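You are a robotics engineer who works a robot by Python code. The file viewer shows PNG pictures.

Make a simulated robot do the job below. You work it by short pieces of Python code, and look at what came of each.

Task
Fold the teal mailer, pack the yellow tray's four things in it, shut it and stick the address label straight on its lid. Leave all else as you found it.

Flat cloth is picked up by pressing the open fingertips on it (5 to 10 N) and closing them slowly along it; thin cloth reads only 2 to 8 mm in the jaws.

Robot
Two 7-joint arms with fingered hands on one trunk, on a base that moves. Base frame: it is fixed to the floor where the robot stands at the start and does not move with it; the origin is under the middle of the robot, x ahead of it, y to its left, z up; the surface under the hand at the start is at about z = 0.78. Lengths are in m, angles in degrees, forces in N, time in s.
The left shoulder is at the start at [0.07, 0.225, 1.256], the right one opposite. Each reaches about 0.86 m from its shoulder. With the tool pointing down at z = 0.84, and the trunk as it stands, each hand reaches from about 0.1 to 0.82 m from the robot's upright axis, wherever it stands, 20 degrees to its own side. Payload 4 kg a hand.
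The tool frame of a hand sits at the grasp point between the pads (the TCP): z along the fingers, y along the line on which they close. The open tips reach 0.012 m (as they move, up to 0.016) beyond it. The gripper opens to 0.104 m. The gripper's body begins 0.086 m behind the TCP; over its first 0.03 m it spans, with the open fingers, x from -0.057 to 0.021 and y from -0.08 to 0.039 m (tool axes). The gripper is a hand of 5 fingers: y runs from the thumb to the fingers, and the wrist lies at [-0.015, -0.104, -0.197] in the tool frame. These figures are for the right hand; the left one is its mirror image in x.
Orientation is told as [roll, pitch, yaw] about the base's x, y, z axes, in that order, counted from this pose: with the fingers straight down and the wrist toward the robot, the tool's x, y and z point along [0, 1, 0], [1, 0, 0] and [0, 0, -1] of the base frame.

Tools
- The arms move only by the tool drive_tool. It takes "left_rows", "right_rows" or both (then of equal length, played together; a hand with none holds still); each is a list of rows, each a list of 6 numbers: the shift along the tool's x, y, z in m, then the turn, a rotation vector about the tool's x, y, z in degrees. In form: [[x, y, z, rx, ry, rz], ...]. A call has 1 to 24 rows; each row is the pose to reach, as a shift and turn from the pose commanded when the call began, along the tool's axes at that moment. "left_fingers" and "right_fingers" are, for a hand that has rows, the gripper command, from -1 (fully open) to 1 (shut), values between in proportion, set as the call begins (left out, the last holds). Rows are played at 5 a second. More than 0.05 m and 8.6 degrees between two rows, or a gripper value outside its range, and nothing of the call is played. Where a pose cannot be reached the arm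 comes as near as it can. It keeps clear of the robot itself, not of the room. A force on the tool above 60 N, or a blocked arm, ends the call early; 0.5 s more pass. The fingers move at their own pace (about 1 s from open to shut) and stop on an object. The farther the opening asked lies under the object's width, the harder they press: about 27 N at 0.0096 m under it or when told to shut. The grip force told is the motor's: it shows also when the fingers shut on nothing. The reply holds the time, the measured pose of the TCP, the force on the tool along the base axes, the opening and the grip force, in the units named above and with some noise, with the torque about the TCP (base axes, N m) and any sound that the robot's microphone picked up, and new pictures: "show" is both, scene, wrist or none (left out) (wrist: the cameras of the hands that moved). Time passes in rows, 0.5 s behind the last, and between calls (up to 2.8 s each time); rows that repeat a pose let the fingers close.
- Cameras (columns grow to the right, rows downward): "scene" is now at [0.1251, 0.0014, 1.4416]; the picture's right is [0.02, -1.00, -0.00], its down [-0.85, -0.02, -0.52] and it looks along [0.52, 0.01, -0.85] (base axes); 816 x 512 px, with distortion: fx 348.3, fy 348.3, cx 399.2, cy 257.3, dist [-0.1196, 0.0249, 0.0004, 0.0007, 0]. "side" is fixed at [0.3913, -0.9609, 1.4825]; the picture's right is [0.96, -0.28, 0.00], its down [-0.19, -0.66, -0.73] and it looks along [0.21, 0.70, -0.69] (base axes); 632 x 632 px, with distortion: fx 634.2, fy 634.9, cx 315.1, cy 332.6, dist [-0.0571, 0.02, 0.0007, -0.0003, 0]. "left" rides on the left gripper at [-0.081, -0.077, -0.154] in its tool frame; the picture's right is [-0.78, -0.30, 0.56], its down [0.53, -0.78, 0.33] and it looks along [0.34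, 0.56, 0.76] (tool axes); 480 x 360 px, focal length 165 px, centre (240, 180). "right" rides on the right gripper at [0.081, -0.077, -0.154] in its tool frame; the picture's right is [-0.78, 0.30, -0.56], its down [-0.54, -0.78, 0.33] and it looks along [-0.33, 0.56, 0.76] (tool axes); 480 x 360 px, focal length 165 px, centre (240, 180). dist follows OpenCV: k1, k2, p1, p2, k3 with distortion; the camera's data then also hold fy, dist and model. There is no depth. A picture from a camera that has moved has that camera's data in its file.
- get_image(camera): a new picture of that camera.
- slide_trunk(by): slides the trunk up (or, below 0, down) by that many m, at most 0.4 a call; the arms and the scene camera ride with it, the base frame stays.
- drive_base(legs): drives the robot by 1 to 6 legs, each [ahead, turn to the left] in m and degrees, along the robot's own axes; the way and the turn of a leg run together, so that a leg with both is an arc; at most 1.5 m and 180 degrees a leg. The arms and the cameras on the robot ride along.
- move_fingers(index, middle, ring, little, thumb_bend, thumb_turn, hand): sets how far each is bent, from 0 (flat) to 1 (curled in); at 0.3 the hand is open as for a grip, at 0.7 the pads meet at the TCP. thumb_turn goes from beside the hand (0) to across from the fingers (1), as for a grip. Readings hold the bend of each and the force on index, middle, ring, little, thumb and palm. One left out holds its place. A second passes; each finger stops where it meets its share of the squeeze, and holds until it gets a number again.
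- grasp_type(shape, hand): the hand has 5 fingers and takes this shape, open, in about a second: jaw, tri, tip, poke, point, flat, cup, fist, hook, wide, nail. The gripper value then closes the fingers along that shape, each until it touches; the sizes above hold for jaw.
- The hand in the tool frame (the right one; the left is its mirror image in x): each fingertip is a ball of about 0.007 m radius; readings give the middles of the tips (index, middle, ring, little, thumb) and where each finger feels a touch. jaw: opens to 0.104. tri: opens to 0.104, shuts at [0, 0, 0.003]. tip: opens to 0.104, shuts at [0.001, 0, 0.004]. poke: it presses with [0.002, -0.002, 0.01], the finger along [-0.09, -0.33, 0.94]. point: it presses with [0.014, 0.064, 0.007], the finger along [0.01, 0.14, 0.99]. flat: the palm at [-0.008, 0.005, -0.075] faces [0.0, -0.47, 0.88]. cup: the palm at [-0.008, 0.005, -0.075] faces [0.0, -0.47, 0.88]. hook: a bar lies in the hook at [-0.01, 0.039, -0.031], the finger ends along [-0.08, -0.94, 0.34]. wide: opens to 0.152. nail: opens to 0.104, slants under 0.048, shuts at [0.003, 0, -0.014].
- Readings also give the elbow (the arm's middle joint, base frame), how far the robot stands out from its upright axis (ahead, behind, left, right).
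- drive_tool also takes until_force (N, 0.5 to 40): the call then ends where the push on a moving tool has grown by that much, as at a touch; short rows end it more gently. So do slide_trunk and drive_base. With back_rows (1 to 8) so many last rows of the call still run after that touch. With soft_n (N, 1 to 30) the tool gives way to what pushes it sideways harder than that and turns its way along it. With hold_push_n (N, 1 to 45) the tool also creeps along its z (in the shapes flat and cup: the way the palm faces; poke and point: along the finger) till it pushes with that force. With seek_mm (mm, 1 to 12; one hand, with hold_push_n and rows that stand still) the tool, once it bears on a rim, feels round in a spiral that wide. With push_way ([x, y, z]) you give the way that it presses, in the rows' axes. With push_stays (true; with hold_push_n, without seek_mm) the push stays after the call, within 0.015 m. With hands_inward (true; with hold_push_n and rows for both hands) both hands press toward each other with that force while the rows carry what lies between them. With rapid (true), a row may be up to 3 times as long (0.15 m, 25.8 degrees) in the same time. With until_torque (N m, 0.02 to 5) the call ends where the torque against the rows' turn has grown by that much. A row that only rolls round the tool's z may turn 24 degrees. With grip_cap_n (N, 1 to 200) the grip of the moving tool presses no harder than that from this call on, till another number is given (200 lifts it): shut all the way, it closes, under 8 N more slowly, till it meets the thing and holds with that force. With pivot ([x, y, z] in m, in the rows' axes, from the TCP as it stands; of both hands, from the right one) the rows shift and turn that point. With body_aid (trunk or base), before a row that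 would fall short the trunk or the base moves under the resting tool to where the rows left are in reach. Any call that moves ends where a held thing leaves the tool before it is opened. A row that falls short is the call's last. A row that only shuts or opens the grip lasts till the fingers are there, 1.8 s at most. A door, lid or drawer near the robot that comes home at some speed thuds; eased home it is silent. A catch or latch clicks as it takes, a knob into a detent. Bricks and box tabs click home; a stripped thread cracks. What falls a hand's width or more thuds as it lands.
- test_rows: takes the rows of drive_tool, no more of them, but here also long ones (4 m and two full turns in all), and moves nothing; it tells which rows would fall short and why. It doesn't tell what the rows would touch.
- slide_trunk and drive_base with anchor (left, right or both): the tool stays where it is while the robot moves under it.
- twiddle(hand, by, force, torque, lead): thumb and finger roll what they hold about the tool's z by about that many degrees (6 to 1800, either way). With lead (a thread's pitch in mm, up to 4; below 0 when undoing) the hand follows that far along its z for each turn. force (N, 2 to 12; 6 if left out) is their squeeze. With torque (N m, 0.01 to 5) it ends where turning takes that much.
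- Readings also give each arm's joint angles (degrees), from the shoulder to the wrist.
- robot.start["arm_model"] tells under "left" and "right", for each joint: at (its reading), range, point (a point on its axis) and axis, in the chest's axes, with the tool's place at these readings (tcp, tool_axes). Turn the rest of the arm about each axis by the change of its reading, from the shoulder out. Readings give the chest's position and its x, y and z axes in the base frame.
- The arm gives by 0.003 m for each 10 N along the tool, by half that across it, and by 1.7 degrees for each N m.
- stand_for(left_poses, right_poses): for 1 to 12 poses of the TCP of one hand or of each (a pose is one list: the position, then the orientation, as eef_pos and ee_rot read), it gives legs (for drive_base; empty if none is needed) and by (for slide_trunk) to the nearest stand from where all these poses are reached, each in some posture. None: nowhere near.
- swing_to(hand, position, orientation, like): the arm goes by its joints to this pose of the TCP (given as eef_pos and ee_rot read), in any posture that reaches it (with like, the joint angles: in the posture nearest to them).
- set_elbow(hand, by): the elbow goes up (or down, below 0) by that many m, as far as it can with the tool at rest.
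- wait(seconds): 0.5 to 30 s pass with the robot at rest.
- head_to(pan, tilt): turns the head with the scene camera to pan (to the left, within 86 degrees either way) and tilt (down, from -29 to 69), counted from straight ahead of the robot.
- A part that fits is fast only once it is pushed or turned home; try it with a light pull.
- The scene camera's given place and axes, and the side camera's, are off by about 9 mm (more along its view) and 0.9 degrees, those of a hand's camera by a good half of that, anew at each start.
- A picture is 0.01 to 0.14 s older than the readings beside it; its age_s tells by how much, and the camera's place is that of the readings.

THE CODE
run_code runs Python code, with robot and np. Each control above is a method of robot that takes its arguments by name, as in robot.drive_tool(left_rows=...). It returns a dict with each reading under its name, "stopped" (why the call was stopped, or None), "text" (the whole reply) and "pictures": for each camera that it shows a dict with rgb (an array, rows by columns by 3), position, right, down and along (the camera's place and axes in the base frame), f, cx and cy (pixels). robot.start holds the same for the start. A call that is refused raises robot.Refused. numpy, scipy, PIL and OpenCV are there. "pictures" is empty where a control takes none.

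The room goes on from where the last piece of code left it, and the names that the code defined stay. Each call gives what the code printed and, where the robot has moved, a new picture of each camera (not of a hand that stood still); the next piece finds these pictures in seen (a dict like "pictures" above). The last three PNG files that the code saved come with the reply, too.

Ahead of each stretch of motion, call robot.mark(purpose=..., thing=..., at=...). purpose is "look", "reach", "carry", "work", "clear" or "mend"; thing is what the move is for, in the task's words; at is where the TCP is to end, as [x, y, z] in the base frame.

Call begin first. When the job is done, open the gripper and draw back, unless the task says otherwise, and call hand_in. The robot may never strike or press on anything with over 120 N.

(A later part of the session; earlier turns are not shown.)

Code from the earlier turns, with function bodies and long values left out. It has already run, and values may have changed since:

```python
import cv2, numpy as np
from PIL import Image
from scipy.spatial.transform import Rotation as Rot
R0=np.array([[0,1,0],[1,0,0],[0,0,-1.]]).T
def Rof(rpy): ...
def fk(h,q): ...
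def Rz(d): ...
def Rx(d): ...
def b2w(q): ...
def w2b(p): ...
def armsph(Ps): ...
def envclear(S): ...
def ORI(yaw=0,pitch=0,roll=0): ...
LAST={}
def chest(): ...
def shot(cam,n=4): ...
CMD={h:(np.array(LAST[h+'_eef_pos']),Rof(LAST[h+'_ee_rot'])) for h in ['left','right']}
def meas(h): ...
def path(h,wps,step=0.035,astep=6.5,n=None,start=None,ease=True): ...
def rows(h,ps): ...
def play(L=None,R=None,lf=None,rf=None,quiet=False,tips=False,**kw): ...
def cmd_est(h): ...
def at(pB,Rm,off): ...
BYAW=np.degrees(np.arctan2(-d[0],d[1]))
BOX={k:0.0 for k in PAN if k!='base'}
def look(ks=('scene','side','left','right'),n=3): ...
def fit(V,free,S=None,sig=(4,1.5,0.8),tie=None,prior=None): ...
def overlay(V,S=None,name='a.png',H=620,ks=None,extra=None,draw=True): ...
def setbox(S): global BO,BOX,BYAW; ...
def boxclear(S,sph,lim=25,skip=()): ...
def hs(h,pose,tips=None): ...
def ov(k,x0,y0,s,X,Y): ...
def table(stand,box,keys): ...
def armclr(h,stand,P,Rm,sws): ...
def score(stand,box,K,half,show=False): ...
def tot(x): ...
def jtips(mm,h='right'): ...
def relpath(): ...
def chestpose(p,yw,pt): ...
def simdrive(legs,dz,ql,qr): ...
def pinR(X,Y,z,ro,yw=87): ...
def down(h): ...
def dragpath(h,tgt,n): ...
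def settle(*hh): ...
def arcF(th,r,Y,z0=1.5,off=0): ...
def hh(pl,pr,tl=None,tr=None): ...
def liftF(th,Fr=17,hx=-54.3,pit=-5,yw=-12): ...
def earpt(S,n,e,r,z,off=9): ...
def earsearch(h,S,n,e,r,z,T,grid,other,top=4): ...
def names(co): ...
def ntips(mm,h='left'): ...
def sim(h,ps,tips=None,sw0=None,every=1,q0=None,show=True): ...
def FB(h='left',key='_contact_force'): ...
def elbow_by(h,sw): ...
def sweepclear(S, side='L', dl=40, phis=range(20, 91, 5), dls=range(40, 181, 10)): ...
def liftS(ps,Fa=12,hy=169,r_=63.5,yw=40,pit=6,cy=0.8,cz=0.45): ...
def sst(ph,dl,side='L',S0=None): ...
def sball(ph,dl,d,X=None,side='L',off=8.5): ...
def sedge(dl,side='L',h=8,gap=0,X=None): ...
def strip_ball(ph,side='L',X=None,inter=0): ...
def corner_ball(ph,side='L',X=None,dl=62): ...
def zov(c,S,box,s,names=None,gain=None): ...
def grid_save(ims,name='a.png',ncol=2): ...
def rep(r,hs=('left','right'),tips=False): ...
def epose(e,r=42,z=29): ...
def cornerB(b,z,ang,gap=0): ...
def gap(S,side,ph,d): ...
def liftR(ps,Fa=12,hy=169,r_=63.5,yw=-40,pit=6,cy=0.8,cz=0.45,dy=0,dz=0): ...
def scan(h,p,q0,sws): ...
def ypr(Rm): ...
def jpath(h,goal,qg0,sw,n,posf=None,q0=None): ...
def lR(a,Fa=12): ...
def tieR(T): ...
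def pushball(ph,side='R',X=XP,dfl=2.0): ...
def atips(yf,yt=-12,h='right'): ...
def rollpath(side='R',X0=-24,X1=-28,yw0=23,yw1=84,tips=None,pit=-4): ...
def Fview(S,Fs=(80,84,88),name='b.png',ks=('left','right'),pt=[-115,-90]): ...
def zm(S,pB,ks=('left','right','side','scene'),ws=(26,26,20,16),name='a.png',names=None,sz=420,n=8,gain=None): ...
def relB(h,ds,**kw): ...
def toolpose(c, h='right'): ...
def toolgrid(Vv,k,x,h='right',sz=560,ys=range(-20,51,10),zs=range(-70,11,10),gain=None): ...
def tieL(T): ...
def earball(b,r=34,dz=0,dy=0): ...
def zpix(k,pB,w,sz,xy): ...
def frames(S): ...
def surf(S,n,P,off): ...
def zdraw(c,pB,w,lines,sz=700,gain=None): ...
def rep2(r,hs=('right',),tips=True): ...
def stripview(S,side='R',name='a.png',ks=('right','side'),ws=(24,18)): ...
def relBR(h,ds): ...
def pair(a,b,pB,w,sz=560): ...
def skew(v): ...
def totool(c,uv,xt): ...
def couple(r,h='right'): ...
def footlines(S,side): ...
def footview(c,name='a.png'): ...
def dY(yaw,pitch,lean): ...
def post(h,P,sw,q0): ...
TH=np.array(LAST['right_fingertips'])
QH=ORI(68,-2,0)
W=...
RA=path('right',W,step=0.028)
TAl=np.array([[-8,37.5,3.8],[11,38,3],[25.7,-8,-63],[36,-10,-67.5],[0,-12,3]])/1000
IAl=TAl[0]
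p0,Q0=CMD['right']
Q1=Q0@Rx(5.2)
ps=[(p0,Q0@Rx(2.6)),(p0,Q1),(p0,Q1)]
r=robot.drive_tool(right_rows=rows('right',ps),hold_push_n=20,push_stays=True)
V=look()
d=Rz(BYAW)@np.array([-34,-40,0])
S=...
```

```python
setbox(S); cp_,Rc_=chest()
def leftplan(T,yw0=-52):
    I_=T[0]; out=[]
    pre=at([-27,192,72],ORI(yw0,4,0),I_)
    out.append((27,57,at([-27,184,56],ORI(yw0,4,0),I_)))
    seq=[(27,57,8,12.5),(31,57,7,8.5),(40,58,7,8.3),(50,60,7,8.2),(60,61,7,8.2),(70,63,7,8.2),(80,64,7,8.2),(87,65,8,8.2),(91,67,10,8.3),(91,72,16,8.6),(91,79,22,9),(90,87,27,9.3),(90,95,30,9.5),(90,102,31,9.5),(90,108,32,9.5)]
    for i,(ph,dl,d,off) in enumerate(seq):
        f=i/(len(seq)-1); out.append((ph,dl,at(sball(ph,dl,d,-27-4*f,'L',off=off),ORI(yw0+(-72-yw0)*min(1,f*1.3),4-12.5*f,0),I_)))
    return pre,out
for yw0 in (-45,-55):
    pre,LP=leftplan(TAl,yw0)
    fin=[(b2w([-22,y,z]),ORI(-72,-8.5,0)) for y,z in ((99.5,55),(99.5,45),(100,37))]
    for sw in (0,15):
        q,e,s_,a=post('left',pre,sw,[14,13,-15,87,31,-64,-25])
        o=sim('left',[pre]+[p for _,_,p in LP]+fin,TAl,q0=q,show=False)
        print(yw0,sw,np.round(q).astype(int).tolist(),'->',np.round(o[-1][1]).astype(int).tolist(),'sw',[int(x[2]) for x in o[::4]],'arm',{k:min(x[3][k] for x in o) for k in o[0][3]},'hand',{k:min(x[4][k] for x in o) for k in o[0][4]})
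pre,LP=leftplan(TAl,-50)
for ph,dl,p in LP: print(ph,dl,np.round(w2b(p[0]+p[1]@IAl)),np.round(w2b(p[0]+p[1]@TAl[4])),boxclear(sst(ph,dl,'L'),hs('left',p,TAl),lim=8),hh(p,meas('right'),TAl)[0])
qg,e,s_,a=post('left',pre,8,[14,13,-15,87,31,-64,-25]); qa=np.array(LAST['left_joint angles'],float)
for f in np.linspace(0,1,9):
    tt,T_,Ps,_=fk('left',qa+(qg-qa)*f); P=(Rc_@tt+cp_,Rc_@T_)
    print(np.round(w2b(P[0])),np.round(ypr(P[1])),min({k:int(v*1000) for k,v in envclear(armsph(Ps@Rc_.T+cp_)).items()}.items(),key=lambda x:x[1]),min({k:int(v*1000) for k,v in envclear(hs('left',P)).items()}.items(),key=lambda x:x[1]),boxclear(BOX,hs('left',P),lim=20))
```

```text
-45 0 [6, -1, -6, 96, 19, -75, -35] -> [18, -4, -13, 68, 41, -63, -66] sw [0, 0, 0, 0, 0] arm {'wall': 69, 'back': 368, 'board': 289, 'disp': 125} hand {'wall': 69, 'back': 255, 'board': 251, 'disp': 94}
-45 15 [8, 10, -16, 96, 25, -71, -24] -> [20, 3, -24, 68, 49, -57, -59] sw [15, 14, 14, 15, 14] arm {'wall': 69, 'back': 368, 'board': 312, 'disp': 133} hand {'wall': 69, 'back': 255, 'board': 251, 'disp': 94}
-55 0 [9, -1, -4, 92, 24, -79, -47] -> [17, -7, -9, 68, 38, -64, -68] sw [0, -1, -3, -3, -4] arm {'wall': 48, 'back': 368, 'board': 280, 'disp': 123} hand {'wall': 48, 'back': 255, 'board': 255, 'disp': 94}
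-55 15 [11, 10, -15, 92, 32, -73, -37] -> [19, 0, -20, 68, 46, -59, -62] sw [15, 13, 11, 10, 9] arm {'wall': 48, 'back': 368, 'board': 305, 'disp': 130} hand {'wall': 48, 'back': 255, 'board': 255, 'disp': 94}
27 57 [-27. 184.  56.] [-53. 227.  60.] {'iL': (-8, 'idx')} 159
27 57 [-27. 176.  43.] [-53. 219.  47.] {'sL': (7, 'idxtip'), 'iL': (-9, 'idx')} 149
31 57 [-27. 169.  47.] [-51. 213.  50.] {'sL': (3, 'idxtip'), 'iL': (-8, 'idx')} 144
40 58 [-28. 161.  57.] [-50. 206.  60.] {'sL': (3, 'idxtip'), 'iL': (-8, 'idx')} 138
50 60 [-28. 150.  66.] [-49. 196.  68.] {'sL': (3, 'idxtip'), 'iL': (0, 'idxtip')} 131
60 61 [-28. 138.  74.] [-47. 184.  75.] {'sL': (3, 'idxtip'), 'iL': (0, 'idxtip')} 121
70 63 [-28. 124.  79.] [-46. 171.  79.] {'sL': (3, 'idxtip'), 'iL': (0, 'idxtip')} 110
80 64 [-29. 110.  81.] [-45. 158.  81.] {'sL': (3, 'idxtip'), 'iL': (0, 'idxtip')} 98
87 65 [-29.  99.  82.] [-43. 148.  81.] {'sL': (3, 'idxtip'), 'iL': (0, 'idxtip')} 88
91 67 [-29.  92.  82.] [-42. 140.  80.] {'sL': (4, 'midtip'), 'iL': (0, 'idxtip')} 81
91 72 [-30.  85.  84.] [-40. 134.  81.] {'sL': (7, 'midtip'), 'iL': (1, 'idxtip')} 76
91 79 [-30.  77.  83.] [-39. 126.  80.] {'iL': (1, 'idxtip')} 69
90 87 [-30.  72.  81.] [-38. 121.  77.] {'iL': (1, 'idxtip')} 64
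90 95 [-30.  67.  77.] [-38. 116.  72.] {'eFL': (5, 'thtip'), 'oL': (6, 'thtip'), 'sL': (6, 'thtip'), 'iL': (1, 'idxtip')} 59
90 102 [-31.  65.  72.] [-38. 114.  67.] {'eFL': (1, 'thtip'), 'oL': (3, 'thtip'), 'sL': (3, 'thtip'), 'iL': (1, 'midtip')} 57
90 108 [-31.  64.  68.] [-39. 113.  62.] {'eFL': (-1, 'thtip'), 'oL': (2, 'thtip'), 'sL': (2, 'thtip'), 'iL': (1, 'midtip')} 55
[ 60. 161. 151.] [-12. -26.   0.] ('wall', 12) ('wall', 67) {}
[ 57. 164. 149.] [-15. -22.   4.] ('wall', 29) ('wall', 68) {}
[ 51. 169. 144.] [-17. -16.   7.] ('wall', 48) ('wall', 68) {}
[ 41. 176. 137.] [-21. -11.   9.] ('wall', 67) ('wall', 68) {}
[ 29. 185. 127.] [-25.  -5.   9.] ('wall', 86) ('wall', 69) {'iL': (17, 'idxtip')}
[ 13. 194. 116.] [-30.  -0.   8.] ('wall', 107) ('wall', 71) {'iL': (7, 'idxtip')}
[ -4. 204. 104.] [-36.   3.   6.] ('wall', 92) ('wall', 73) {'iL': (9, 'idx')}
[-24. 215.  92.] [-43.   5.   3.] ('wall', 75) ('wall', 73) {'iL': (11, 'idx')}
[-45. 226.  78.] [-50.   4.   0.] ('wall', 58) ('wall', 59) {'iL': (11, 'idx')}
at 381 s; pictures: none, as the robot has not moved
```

```python
pre=at([-27,200,84],ORI(-48,0,0),IAl)
qg,e,s_,a=post('left',pre,10,[8,10,-16,96,25,-71,-24]); print(np.round(qg),e,a)
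qa=np.array(LAST['left_joint angles'],float)
print([min([v[0] for v in boxclear(BOX,hs('left',(lambda t:(Rc_@t[0]+cp_,Rc_@t[1]))(fk('left',qa+(qg-qa)*f))),lim=40).values()]+[40]) for f in np.linspace(0,1,9)])
def eerot(Rm): return list(map(float,Rot.from_matrix(Rm@R0.T).as_euler('xyz',degrees=True)))
print(np.abs(Rof(eerot(pre[1]))-pre[1]).max())
robot.mark(purpose='reach',thing='teal mailer: left side wall',at=list(map(float,pre[0])))
r=robot.swing_to(hand='left',position=list(map(float,pre[0])),orientation=eerot(pre[1]),like=list(map(float,qg))); rep2(r,('left','right'),False); CMD['left']=pre
r=robot.move_fingers(index=0.455,middle=0.455,ring=1.0,little=1.0,thumb_bend=0.67,thumb_turn=1.0,hand='left'); rep2(r,('left',)); print(np.round(np.array(LAST['left_fingertips'])*1000,1).tolist())
V=look()
S=fit(V,['x','y','yaw','B','lid','oL','sL'],dict(BOX),sig=(2,1.2,0.8),tie=tieL)
overlay(V,S)
```

```text
[  6.   7.  -9.  97.  29. -71. -35.] 1.4832200645105347e-06 {'wall': 54, 'back': 468, 'board': 353, 'disp': 159}
[26, 29, 27, 25, 19, 10, 12, 19, 26]
0.0
t 384.3 stopped None
  left B [-47.4 233.3  87.7] rot [0.0, -0.1, -24.4] FB [0.08 0.95 0.7 ] w 0.0283 ff [0.1, 0.1, 0.0, 0.0, 0.0, 0.0] q [6.8, 11.4, -13.6, 97.8, 30.8, -69.0, -30.0] sw 16 ('wall', 54)
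  right B [ -9.  -46.8  15.4] rot [-0.6, -0.8, 91.4] FB [ 3.54  3.92 20.5 ] w 0.0501 ff [0.1, 17.8, 0.0, 0.0, 3.2, 0.0] q [45.5, 30.4, -74.9, 58.2, 100.6, -40.3, -68.5] sw 79 ('board', 98)
    touch [None, [-0.0082, 0.0404, 0.0126], None, None, [0.0012, -0.0338, 0.012]]
    bend [0.58, 0.59, 0.59, 0.59, 0.59, 1.0] touch B []
    bend [0.49, 0.44, 1.0, 1.0, 0.52, 1.0] touch B [None, [13.9, -12.2, 3.5], None, None, [-22.5, -77.6, 2.9]]
t 385.6 stopped None
  left B [-47.2 233.4  87.9] rot [0.0, -0.1, -24.5] FB [0.51 0.43 0.5 ] w 0.0363 ff [0.1, 0.0, 0.0, 0.1, 0.0, 0.1] q [6.8, 11.4, -13.6, 97.8, 30.8, -69.1, -30.0] sw 16 ('wall', 54)
    tips B [[-25.4, 200.2, 83.7], [-13.5, 211.2, 84.2], [-40.2, 261.6, 109.8], [-29.0, 266.1, 115.3], [-55.2, 241.9, 84.8]]
    bend [0.46, 0.45, 0.82, 0.81, 0.67, 1.0] touch B []
[[-6.1, 39.2, 4.3], [10.1, 39.0, 3.8], [24.1, -16.2, -21.9], [35.5, -12.0, -27.4], [-0.2, -11.7, 3.1]]
fit {'x': 744.8, 'y': -126.1, 'yaw': 23.4, 'B': 88.2, 'lid': -25.7, 'oL': 26.8, 'sL': 28.0} sd [0.1 0.1 0.1 0.1 0.1 0.5 0.6] rms 0.060
at 386 s; pictures: scene, left, side, a.png
```

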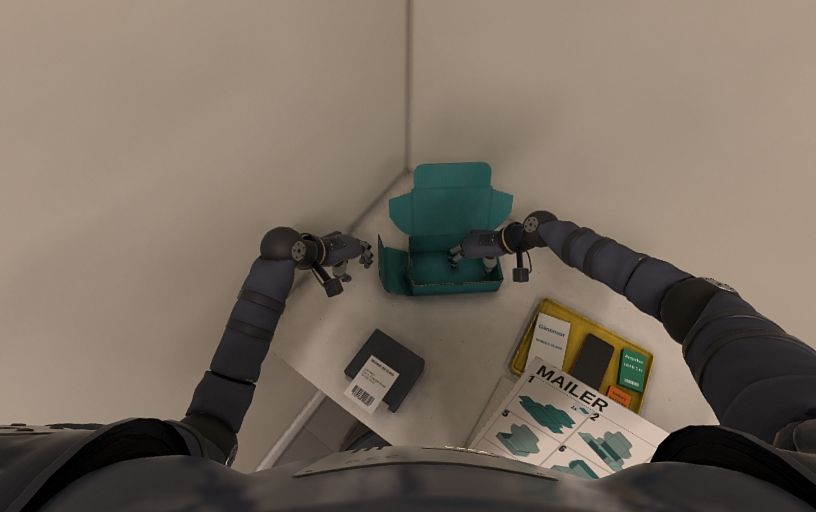

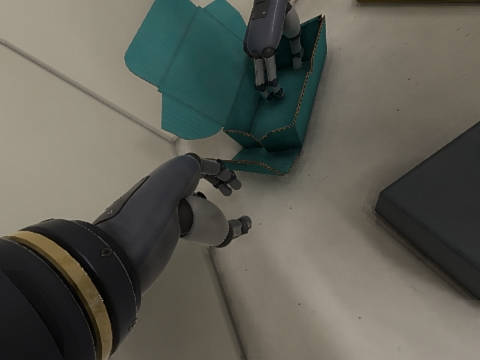

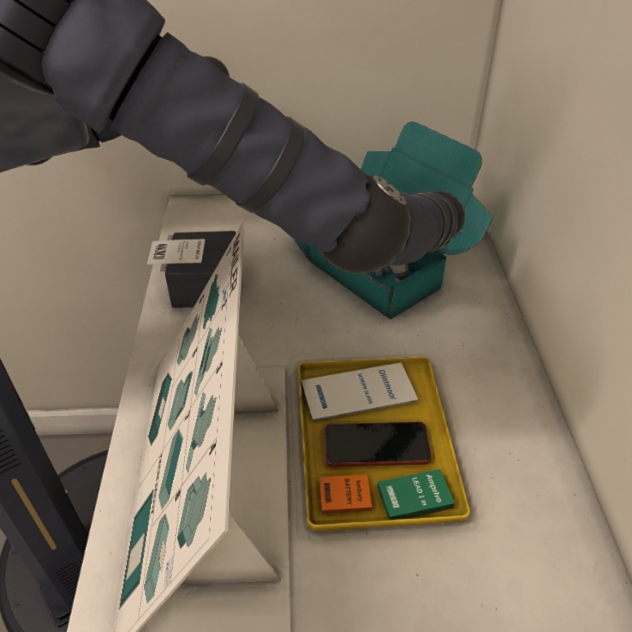

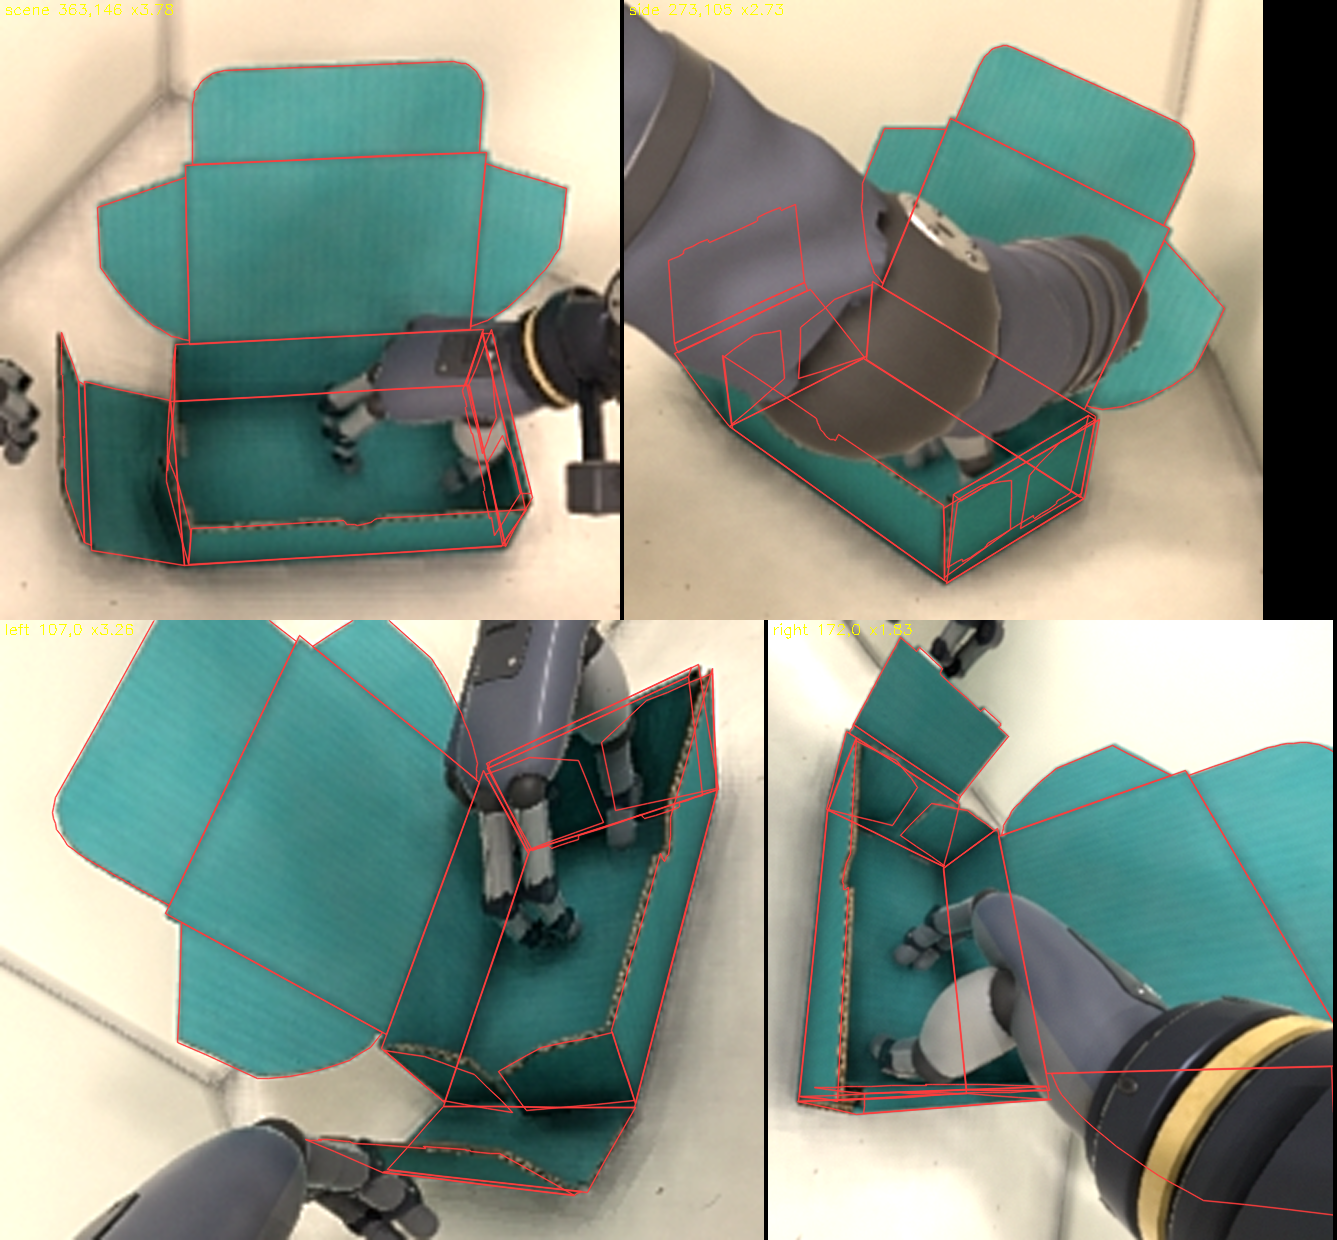

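```python
setbox(S)
TAl=np.array([[-6.1,39.2,4.3],[10.1,39,3.8],[25.7,-8,-63],[36,-10,-67.5],[-0.2,-11.7,3.1]])/1000; IAl=TAl[0]
def leftplan(T,yw0=-48):
    I_=T[0]; out=[(27,57,at([-27,194,70],ORI(yw0,0,0),I_)),(27,57,at([-27,185,55],ORI(yw0,0,0),I_))]
    seq=[(28,57,8,10),(33,57,7,8.5),(41,58,7,8.3),(50,60,7,8.2),(60,61,7,8.2),(70,63,7,8.2),(80,64,7,8.2),(87,65,8,8.2),(91,67,10,8.3),(91,72,16,8.6),(91,79,22,9),(90,87,27,9.3),(90,95,30,9.5),(90,102,32,9.5),(90,108,33,9.5)]
    for i,(ph,dl,d,off) in enumerate(seq):
        f=i/(len(seq)-1); out.append((ph,dl,at(sball(ph,dl,d,-27-3*f,'L',off=off),ORI(yw0+(-72-yw0)*min(1,f*1.3),-8.5*f,0),I_)))
    return out
LP=leftplan(TAl)
o=sim('left',[p for _,_,p in LP],TAl,every=4)
robot.mark(purpose='work',thing='teal mailer: left side wall',at=list(map(float,LP[10][2][0])))
r=play(L=[p for _,_,p in LP[:11]],quiet=True); rep2(r,('left','right'))
V=look()
S=fit(V,['x','y','yaw','B','lid','oL','sL'],dict(BOX,oL=88,sL=33,iL=33,eFL=90,eBL=90),sig=(3,1.5,0.8),tie=tieL)
overlay(V,S)
```

```text
0 [-49. 227.  74.] e0.000 q [6, 11, -14, 96, 30, -67, -31] sw15 arm ('wall', 60) hand ('wall', 61)
   4 [-47. 195.  61.] e0.000 q [8, 9, -17, 91, 31, -64, -34] sw13 arm ('wall', 76) hand ('wall', 76)
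   8 [-42. 148.  83.] e0.000 q [13, 7, -21, 89, 35, -66, -39] sw13 arm ('wall', 92) hand ('wall', 92)
   12 [-37. 116.  83.] e0.000 q [17, 5, -24, 83, 42, -66, -48] sw13 arm ('wall', 94) hand ('wall', 95)
   16 [-36. 102.  67.] e0.000 q [17, 4, -24, 78, 45, -62, -54] sw13 arm ('wall', 98) hand ('wall', 98)
t 388.3 stopped None
  left B [-39.3 132.2  85. ] rot [0.4, -4.8, -42.2] FB [-0.91  1.92  2.3 ] w 0.0392 ff [1.6, 0.1, 0.1, 0.1, 0.1, 0.0] q [18.1, 12.8, -31.3, 86.7, 43.5, -60.6, -36.7] sw 25 ('wall', 94)
    touch [[-0.0104, 0.0444, 0.0099], None, None, None, None]
    tips B [[-27.7, 91.1, 85.8], [-13.9, 100.7, 84.5], [-24.7, 155.4, 147.6], [-15.1, 163.4, 147.8], [-44.1, 142.5, 80.9]]
  right B [ -9.2 -47.1  15.4] rot [-0.6, -0.8, 91.4] FB [ 3.72  4.82 20.2 ] w 0.0501 ff [0.0, 17.7, 0.1, 0.1, 3.2, 0.1] q [45.4, 30.3, -74.8, 58.0, 100.7, -40.3, -68.7] sw 79 ('board', 99)
    touch [None, [-0.0088, 0.0416, 0.0131], None, None, [0.0009, -0.0339, 0.0119]]
    tips B [[-1.8, -12.3, 11.9], [16.3, -12.7, 11.1], [8.9, -66.3, 78.5], [19.9, -69.8, 83.2], [-19.1, -75.9, 12.5]]
  EXTRA ["left joints allow a turn about the tool's z of: [150.0, -50.0]"]
    bend [0.44, 0.45, 1.0, 0.98, 0.67, 1.0] touch B [[-30.1, 86.9, 78.8], None, None, None, None]
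    bend [0.49, 0.44, 1.0, 1.0, 0.52, 1.0] touch B [None, [14.7, -11.7, 3.0], None, None, [-22.6, -78.0, 3.0]]
fit {'x': 744.5, 'y': -126.5, 'yaw': 23.3, 'B': 88.0, 'lid': -25.3, 'oL': 93.2, 'sL': 28.3} sd [0.1 0.1 0.1 0.1 0.1 0.2 0.2] rms 0.078
at 388 s; pictures: scene, left, side, a.png
```

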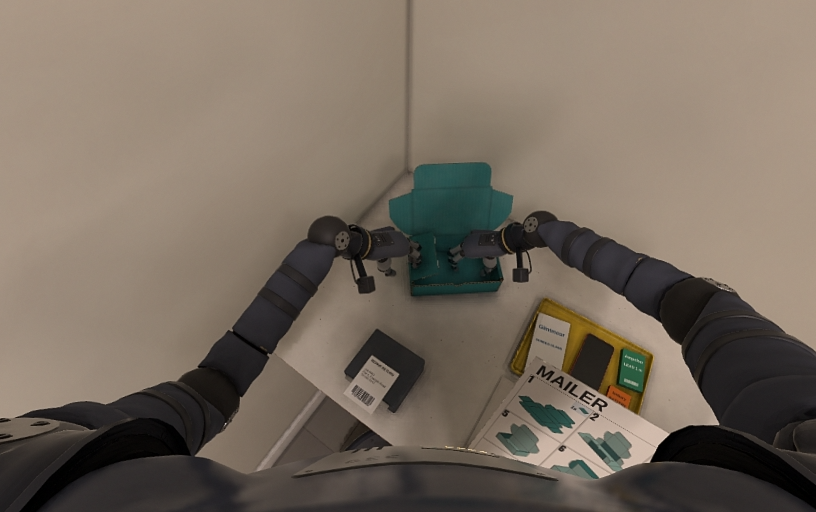

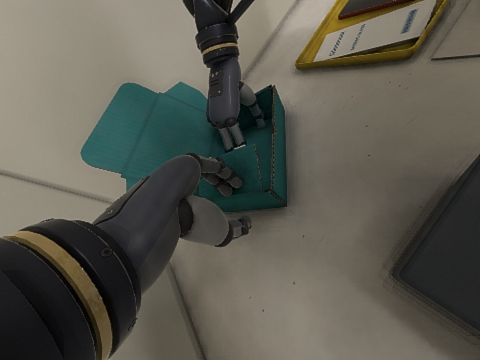

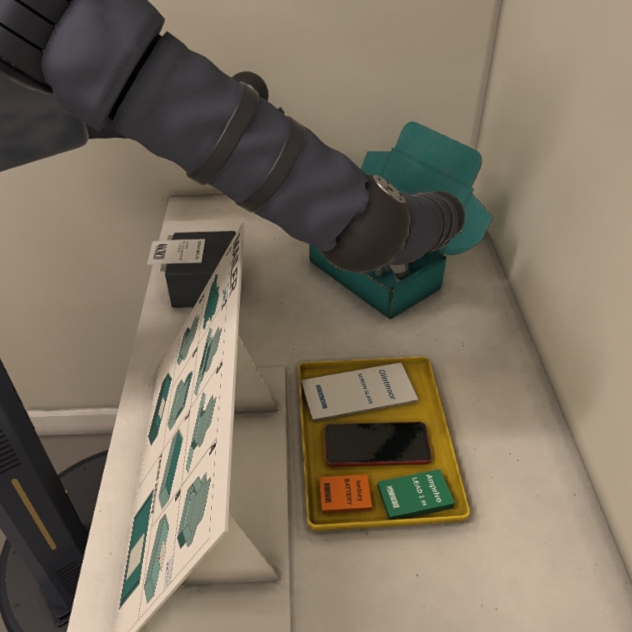

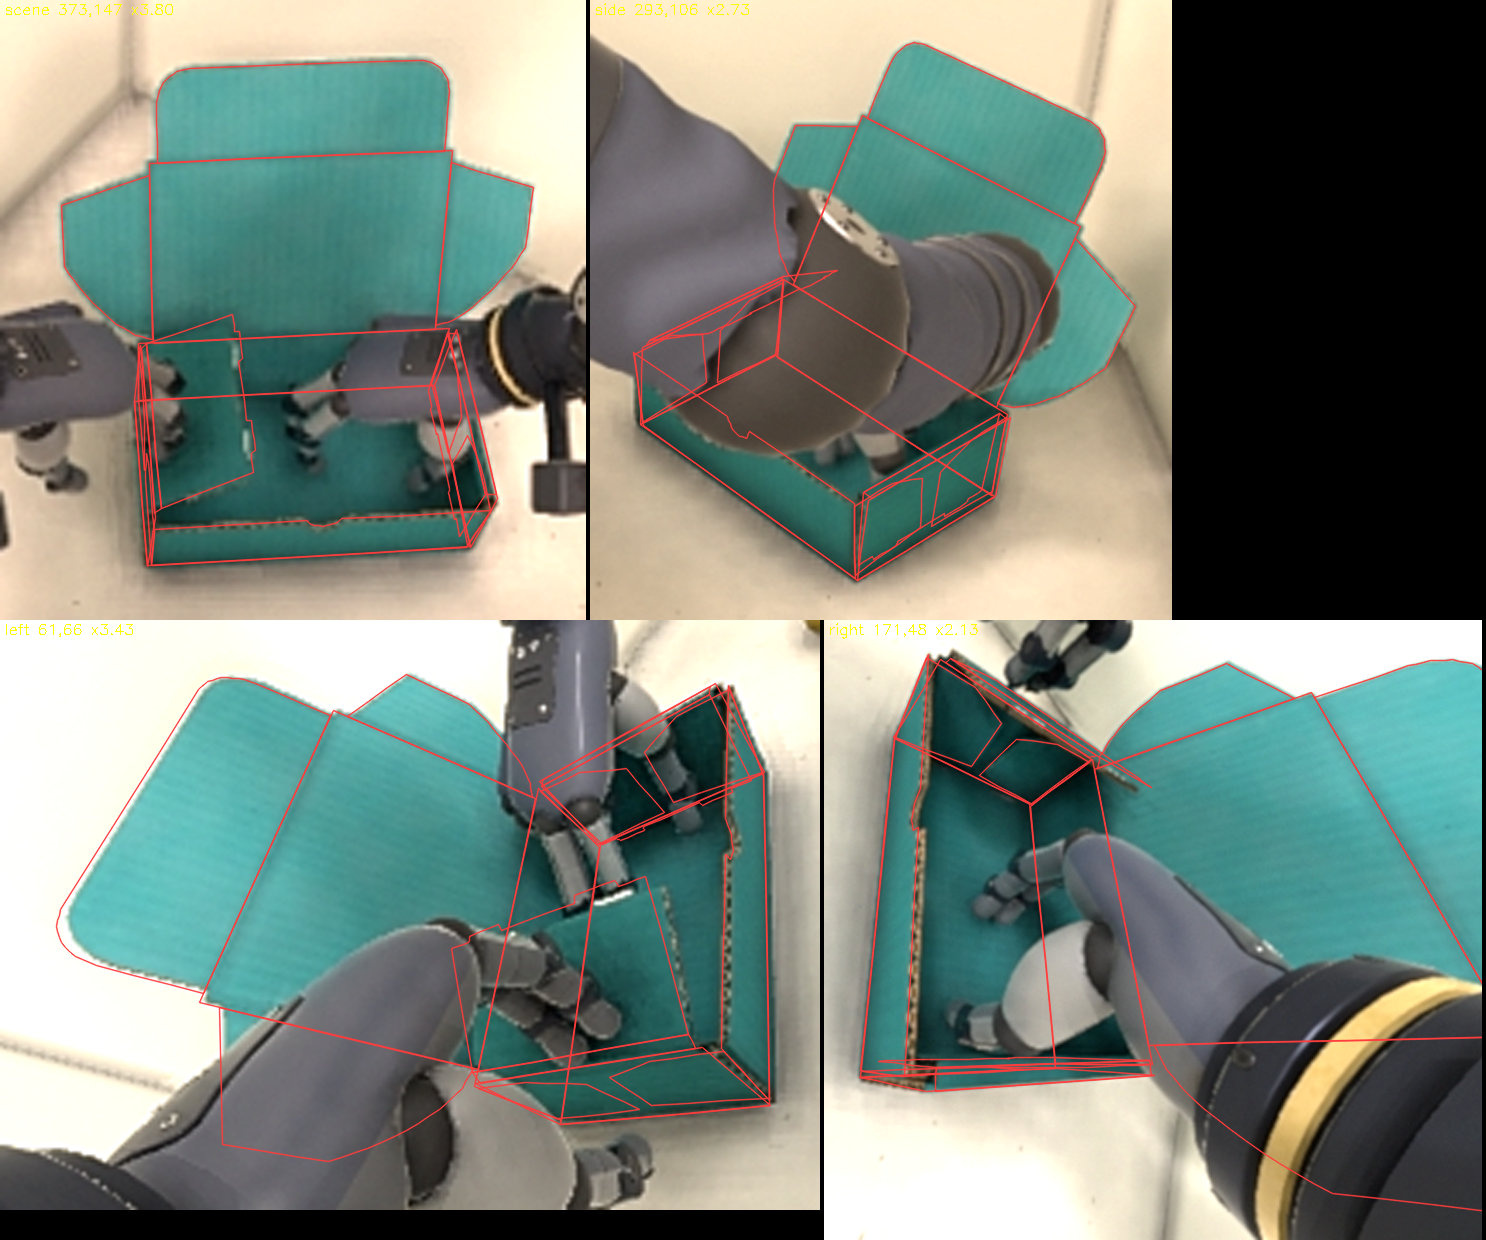

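```python
QF=ORI(-72,-8.5,0)
fin=[(b2w(p),QF) for p in ((-33,100.5,60),(-29,100,52),(-25,99.5,45))]
fin2=[(b2w(p),QF) for p in ((-23,99.3,41),(-22.5,99,38),(-22.5,99,35),(-22.5,99,32))]
robot.mark(purpose='work',thing='teal mailer: left inner wall',at=list(map(float,fin2[1][0])))
r=play(L=[p for _,_,p in LP[11:]]+fin,quiet=True); rep2(r,('left',)); couple(r,'left')
V=look()
overlay(V,dict(BOX,oL=90,sL=55,iL=70,eFL=90,eBL=90))
```

```text
t 390.6 stopped None
  left B [-24.3  98.2  46.9] rot [0.0, -8.6, -48.8] FB [0.48 1.1  1.1 ] w 0.0369 ff [0.0, 1.7, 0.0, 0.1, 3.1, 0.0] q [23.8, 9.9, -36.5, 70.6, 55.7, -52.0, -51.5] sw 28 ('wall', 93)
    touch [None, [0.0157, 0.0373, 0.0113], None, None, [-0.0027, -0.0056, 0.0027]]
    tips B [[-17.8, 58.2, 49.3], [-2.0, 67.2, 48.0], [-7.9, 123.6, 108.2], [3.7, 127.7, 112.6], [-29.3, 109.4, 42.6]]
  EXTRA ["left joints allow a turn about the tool's z of: [70.0, -50.0]"]
    bend [0.45, 0.47, 1.0, 1.0, 0.66, 1.0] touch B [None, [2.5, 66.3, 41.3], None, None, [-28.4, 102.3, 43.4]]
    F [0.5 1.1 1.1] M [-0.03  0.   -0.04] tips [[-6.1, 40.0, 3.6], [11.7, 36.1, 4.3], [-1.4, -12.7, 2.4]]
at 391 s; pictures: scene, left, side, a.png
```

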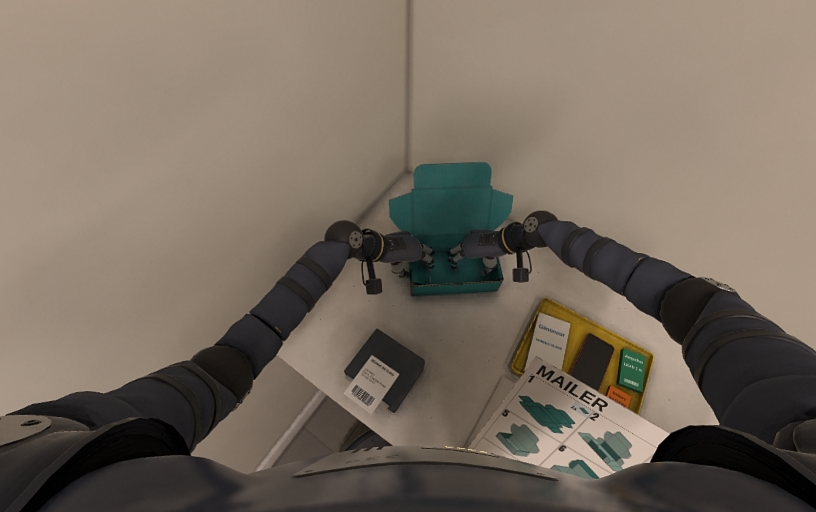

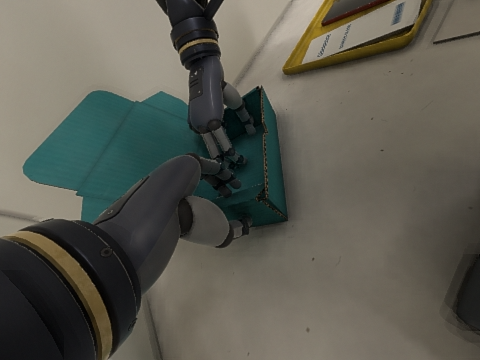

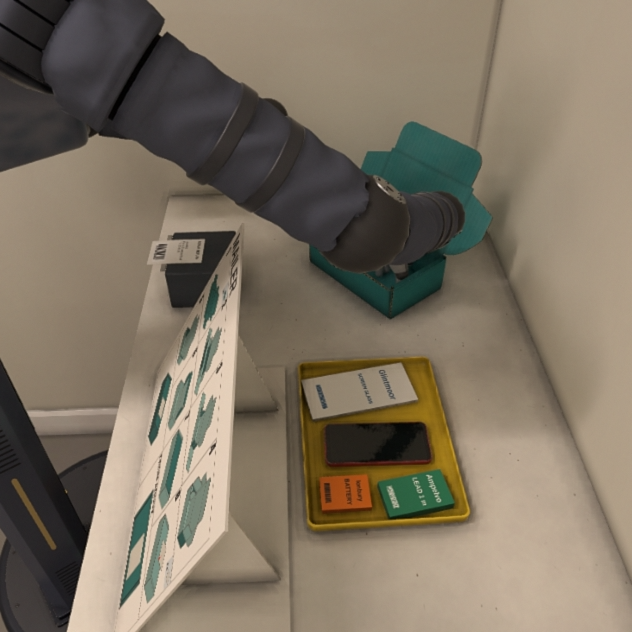

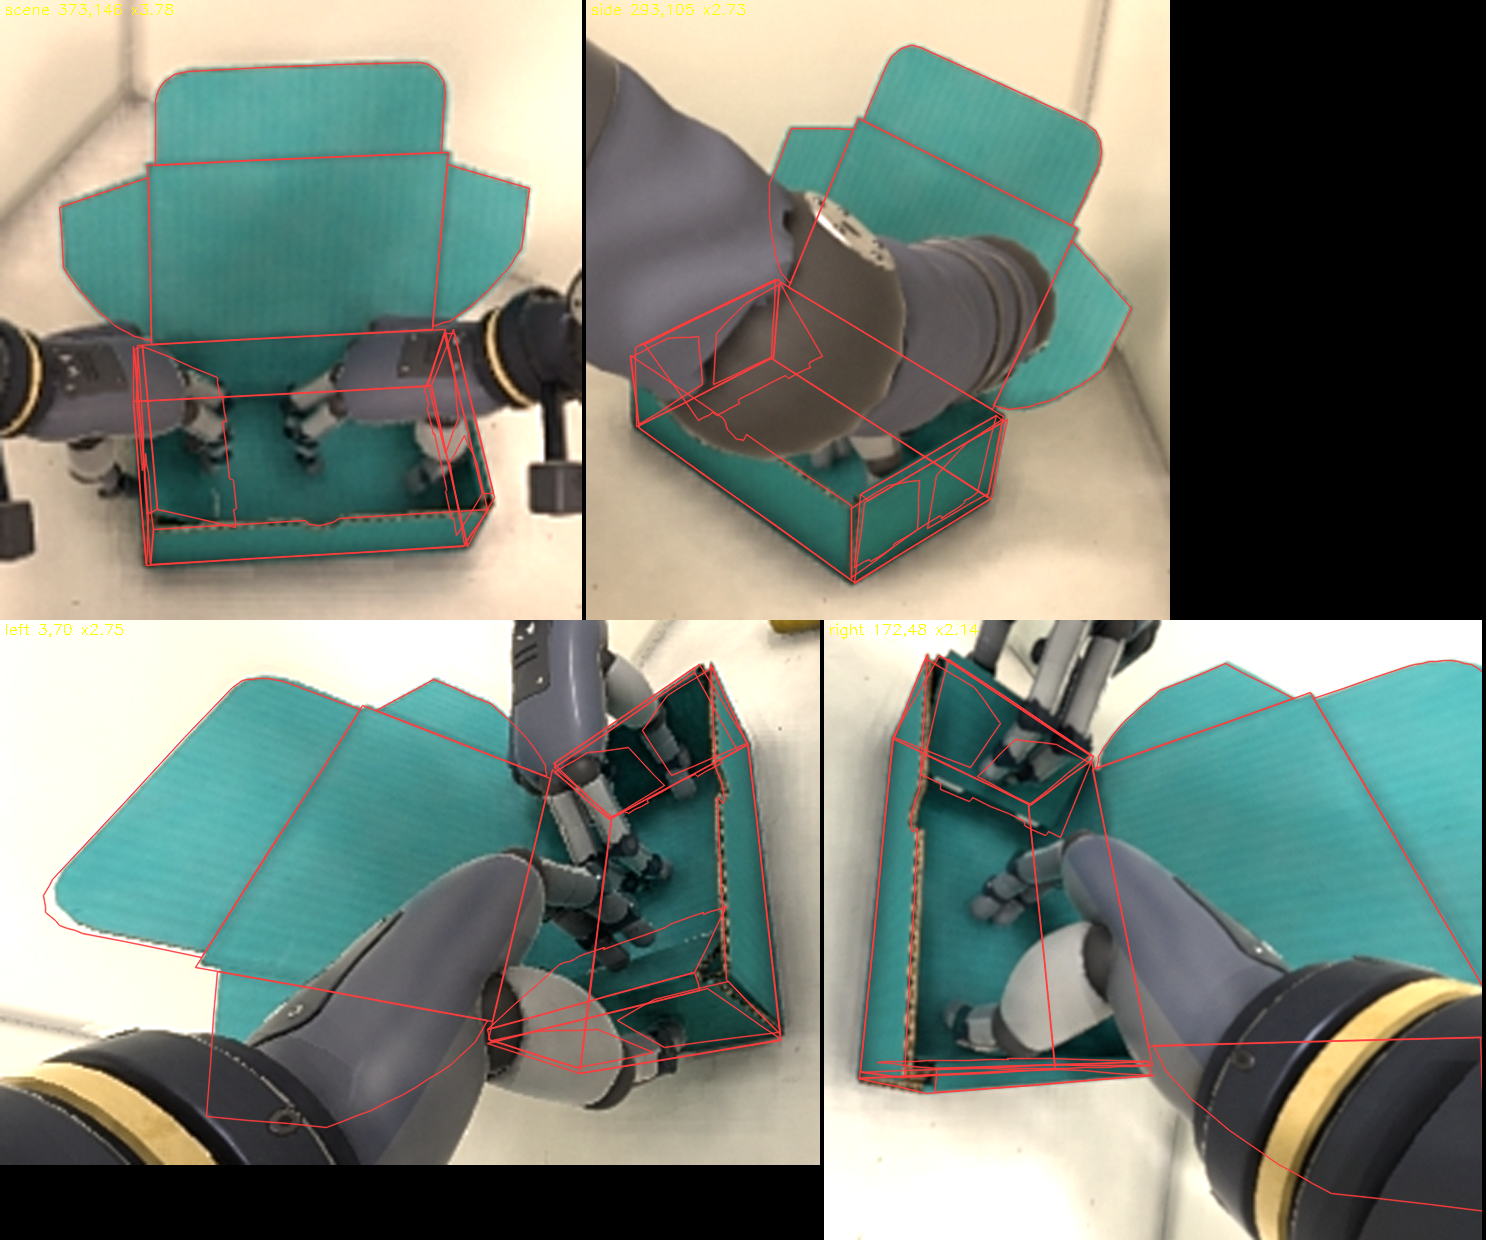

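```python
pw=list(map(float,CMD['left'][1].T@np.array([0,0,-1.])))
r=robot.drive_tool(left_rows=relB('left',[(1,0,-3),(1.5,0,-5),(1.5,0,-6),(1.5,0,-6),(1.5,0,-6),(1.5,0,-6)]),hold_push_n=20,push_way=pw,push_stays=True); rep2(r,('left',)); couple(r,'left'); print(ypr(meas('left')[1]))
CMD['left']=meas('left')
def leftview(name='a.png'):
    L=[]
    for s_,col in ((45,(255,0,255)),(60,(0,128,255)),(75,(255,255,0)),(90,(255,0,0))):
        T_=dict(BOX,oL=90,sL=s_,iL=180-s_); L.append((surf(T_,'sL',[(-20,166.5),(-59,166.5),(-59,173),(-20,173)],-1.5),col))
    L.append((surf(dict(BOX,oL=90),'oL',[(0,102.5),(-62,102.5),(-62,166.5),(-20,166.5)],-1.5),(255,255,255)))
    Image.fromarray(np.vstack([zdraw(shot('left',12),(-50,100,60),26,L,sz=560),zdraw(shot('right',12),(0,96,25),52,footlines(BOX,'L'),sz=560)])).save(name)
leftview()
```

```text
t 392.3 stopped None
  left B [-22.   99.4  40.1] rot [1.6, -9.8, -48.9] FB [-2.83  4.28 18.8 ] w 0.0364 ff [0.0, 0.9, 19.1, 0.0, 3.6, 0.0] q [23.4, 9.5, -36.3, 68.8, 56.5, -49.3, -54.4] sw 27 ('wall', 93)
    touch [None, [0.0131, 0.0357, 0.0079], [0.029, 0.0147, -0.0298], None, [-0.0014, -0.0062, 0.0033]]
    tips B [[-15.6, 59.4, 43.2], [1.5, 64.0, 42.4], [-5.0, 124.3, 99.4], [3.7, 129.7, 106.3], [-24.5, 109.5, 35.1]]
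  EXTRA ["left joints allow a turn about the tool's z of: [60.0, -50.0]"]
    bend [0.45, 0.44, 0.99, 1.0, 0.68, 1.0] touch B [None, [1.7, 68.7, 38.8], [7.6, 99.1, 72.8], None, [-24.9, 104.3, 35.8]]
    F [-2.8  4.3 18.8] M [-0.08 -0.69  0.05] tips [[-6.1, 40.0, 3.6], [11.5, 40.7, 5.0], [0.6, -11.1, 3.2]]
[-72.3  -9.8   1.6]
at 392 s; pictures: scene, left, side, a.png
```

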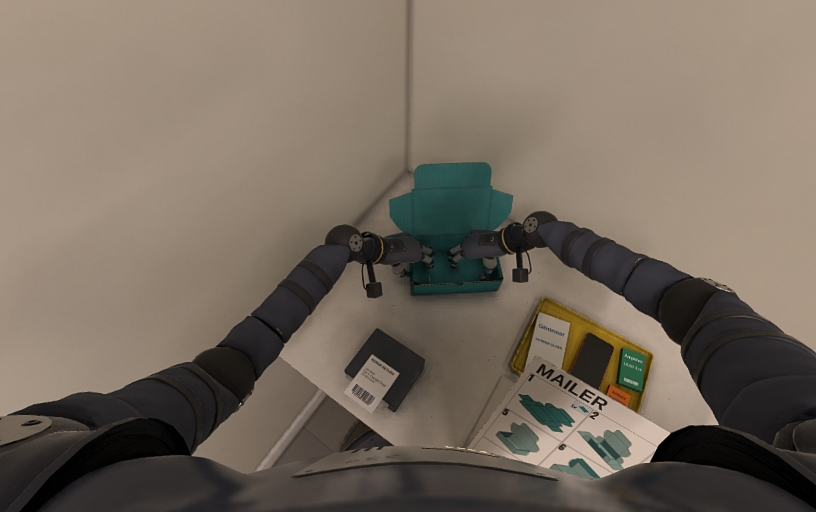

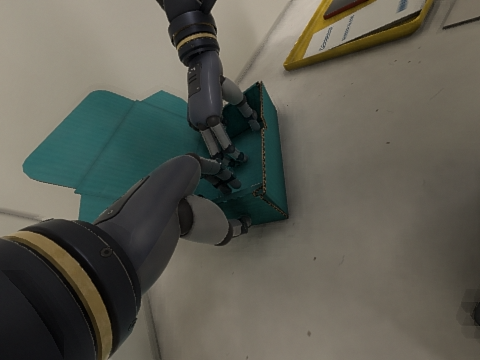

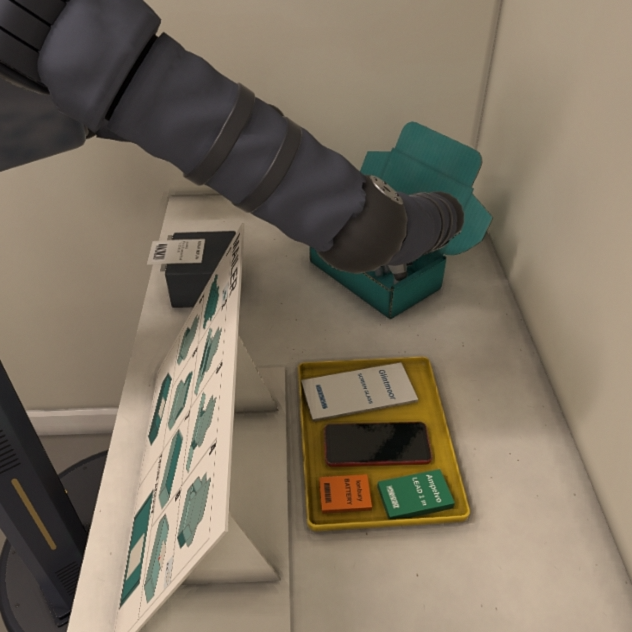

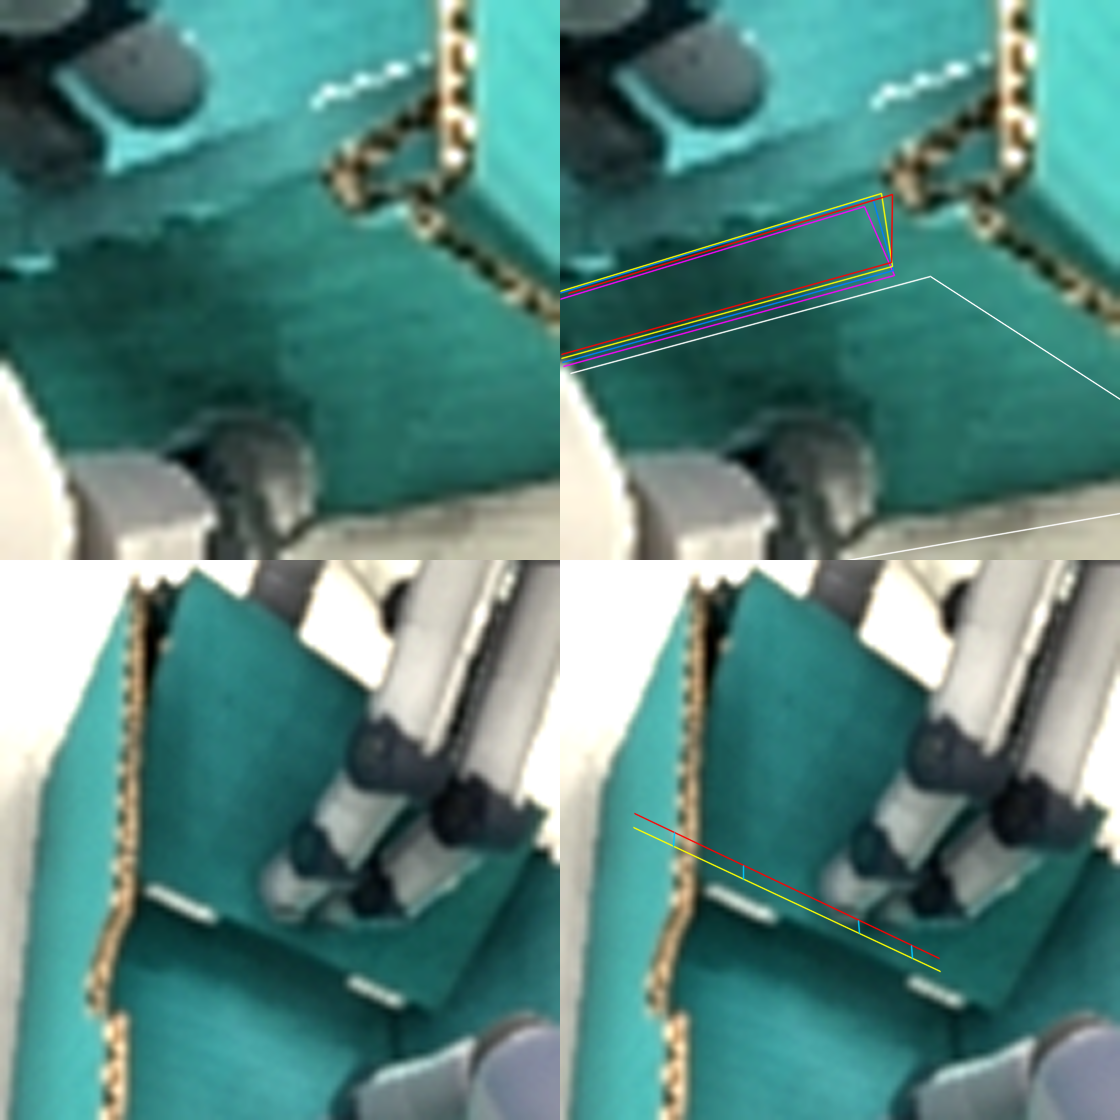

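```python
pw=list(map(float,CMD['left'][1].T@np.array([0,0,-1.])))
r=robot.drive_tool(left_rows=relB('left',[(-1.5,-.3,0),(-3,-.7,0),(-4,-1,0),(-4.5,-1,0),(-4.5,-1,0)]),hold_push_n=38,push_way=pw,push_stays=True); rep2(r,('left','right')); couple(r,'left'); print(ypr(meas('left')[1]))
CMD['left']=meas('left'); leftview()
```

```text
t 394.0 stopped None
  left B [-19.4  97.   36.9] rot [2.8, -10.0, -48.9] FB [ 5.67  4.52 36.  ] w 0.0406 ff [0.1, 0.6, 37.6, 0.0, 7.8, 0.1] q [23.6, 9.0, -36.6, 68.1, 55.9, -48.0, -54.8] sw 27 ('wall', 95)
    touch [None, [0.012, 0.0356, 0.0085], [0.0277, 0.0067, -0.0339], None, [-0.0014, -0.0103, 0.0034]]
    tips B [[-12.8, 57.0, 40.0], [3.0, 62.6, 40.3], [-5.5, 125.1, 101.4], [4.9, 127.2, 103.8], [-24.2, 109.0, 31.4]]
  right B [ -9.7 -46.2  15.9] rot [-0.8, -0.8, 91.4] FB [ 5.32  3.47 20.9 ] w 0.0522 ff [0.1, 16.9, 0.0, 0.0, 3.5, 0.1] q [45.4, 30.0, -74.7, 57.4, 100.7, -40.2, -68.9] sw 79 ('board', 97)
    touch [None, [-0.0077, 0.0409, 0.013], None, None, [0.0042, -0.0351, 0.0119]]
    tips B [[-2.3, -11.5, 12.4], [17.2, -12.9, 12.6], [8.2, -65.3, 79.1], [19.2, -68.9, 83.9], [-30.1, -73.1, 12.2]]
  EXTRA ["left joints allow a turn about the tool's z of: [60.0, -50.0]"]
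    bend [0.45, 0.44, 1.0, 1.0, 0.64, 1.0] touch B [None, [3.5, 66.0, 35.3], [5.6, 104.4, 72.7], None, [-23.4, 105.7, 31.7]]
    bend [0.49, 0.44, 1.0, 1.0, 0.51, 0.95] touch B [None, [13.0, -11.1, 3.6], None, None, [-26.6, -77.0, 3.5]]
    F [ 5.7  4.5 36. ] M [ 0.34 -0.67 -0.12] tips [[-6.1, 40.0, 3.6], [10.7, 39.5, 4.0], [-1.1, -13.7, 3.1]]
[-72.3 -10.    2.8]
at 394 s; pictures: scene, left, side, a.png
```

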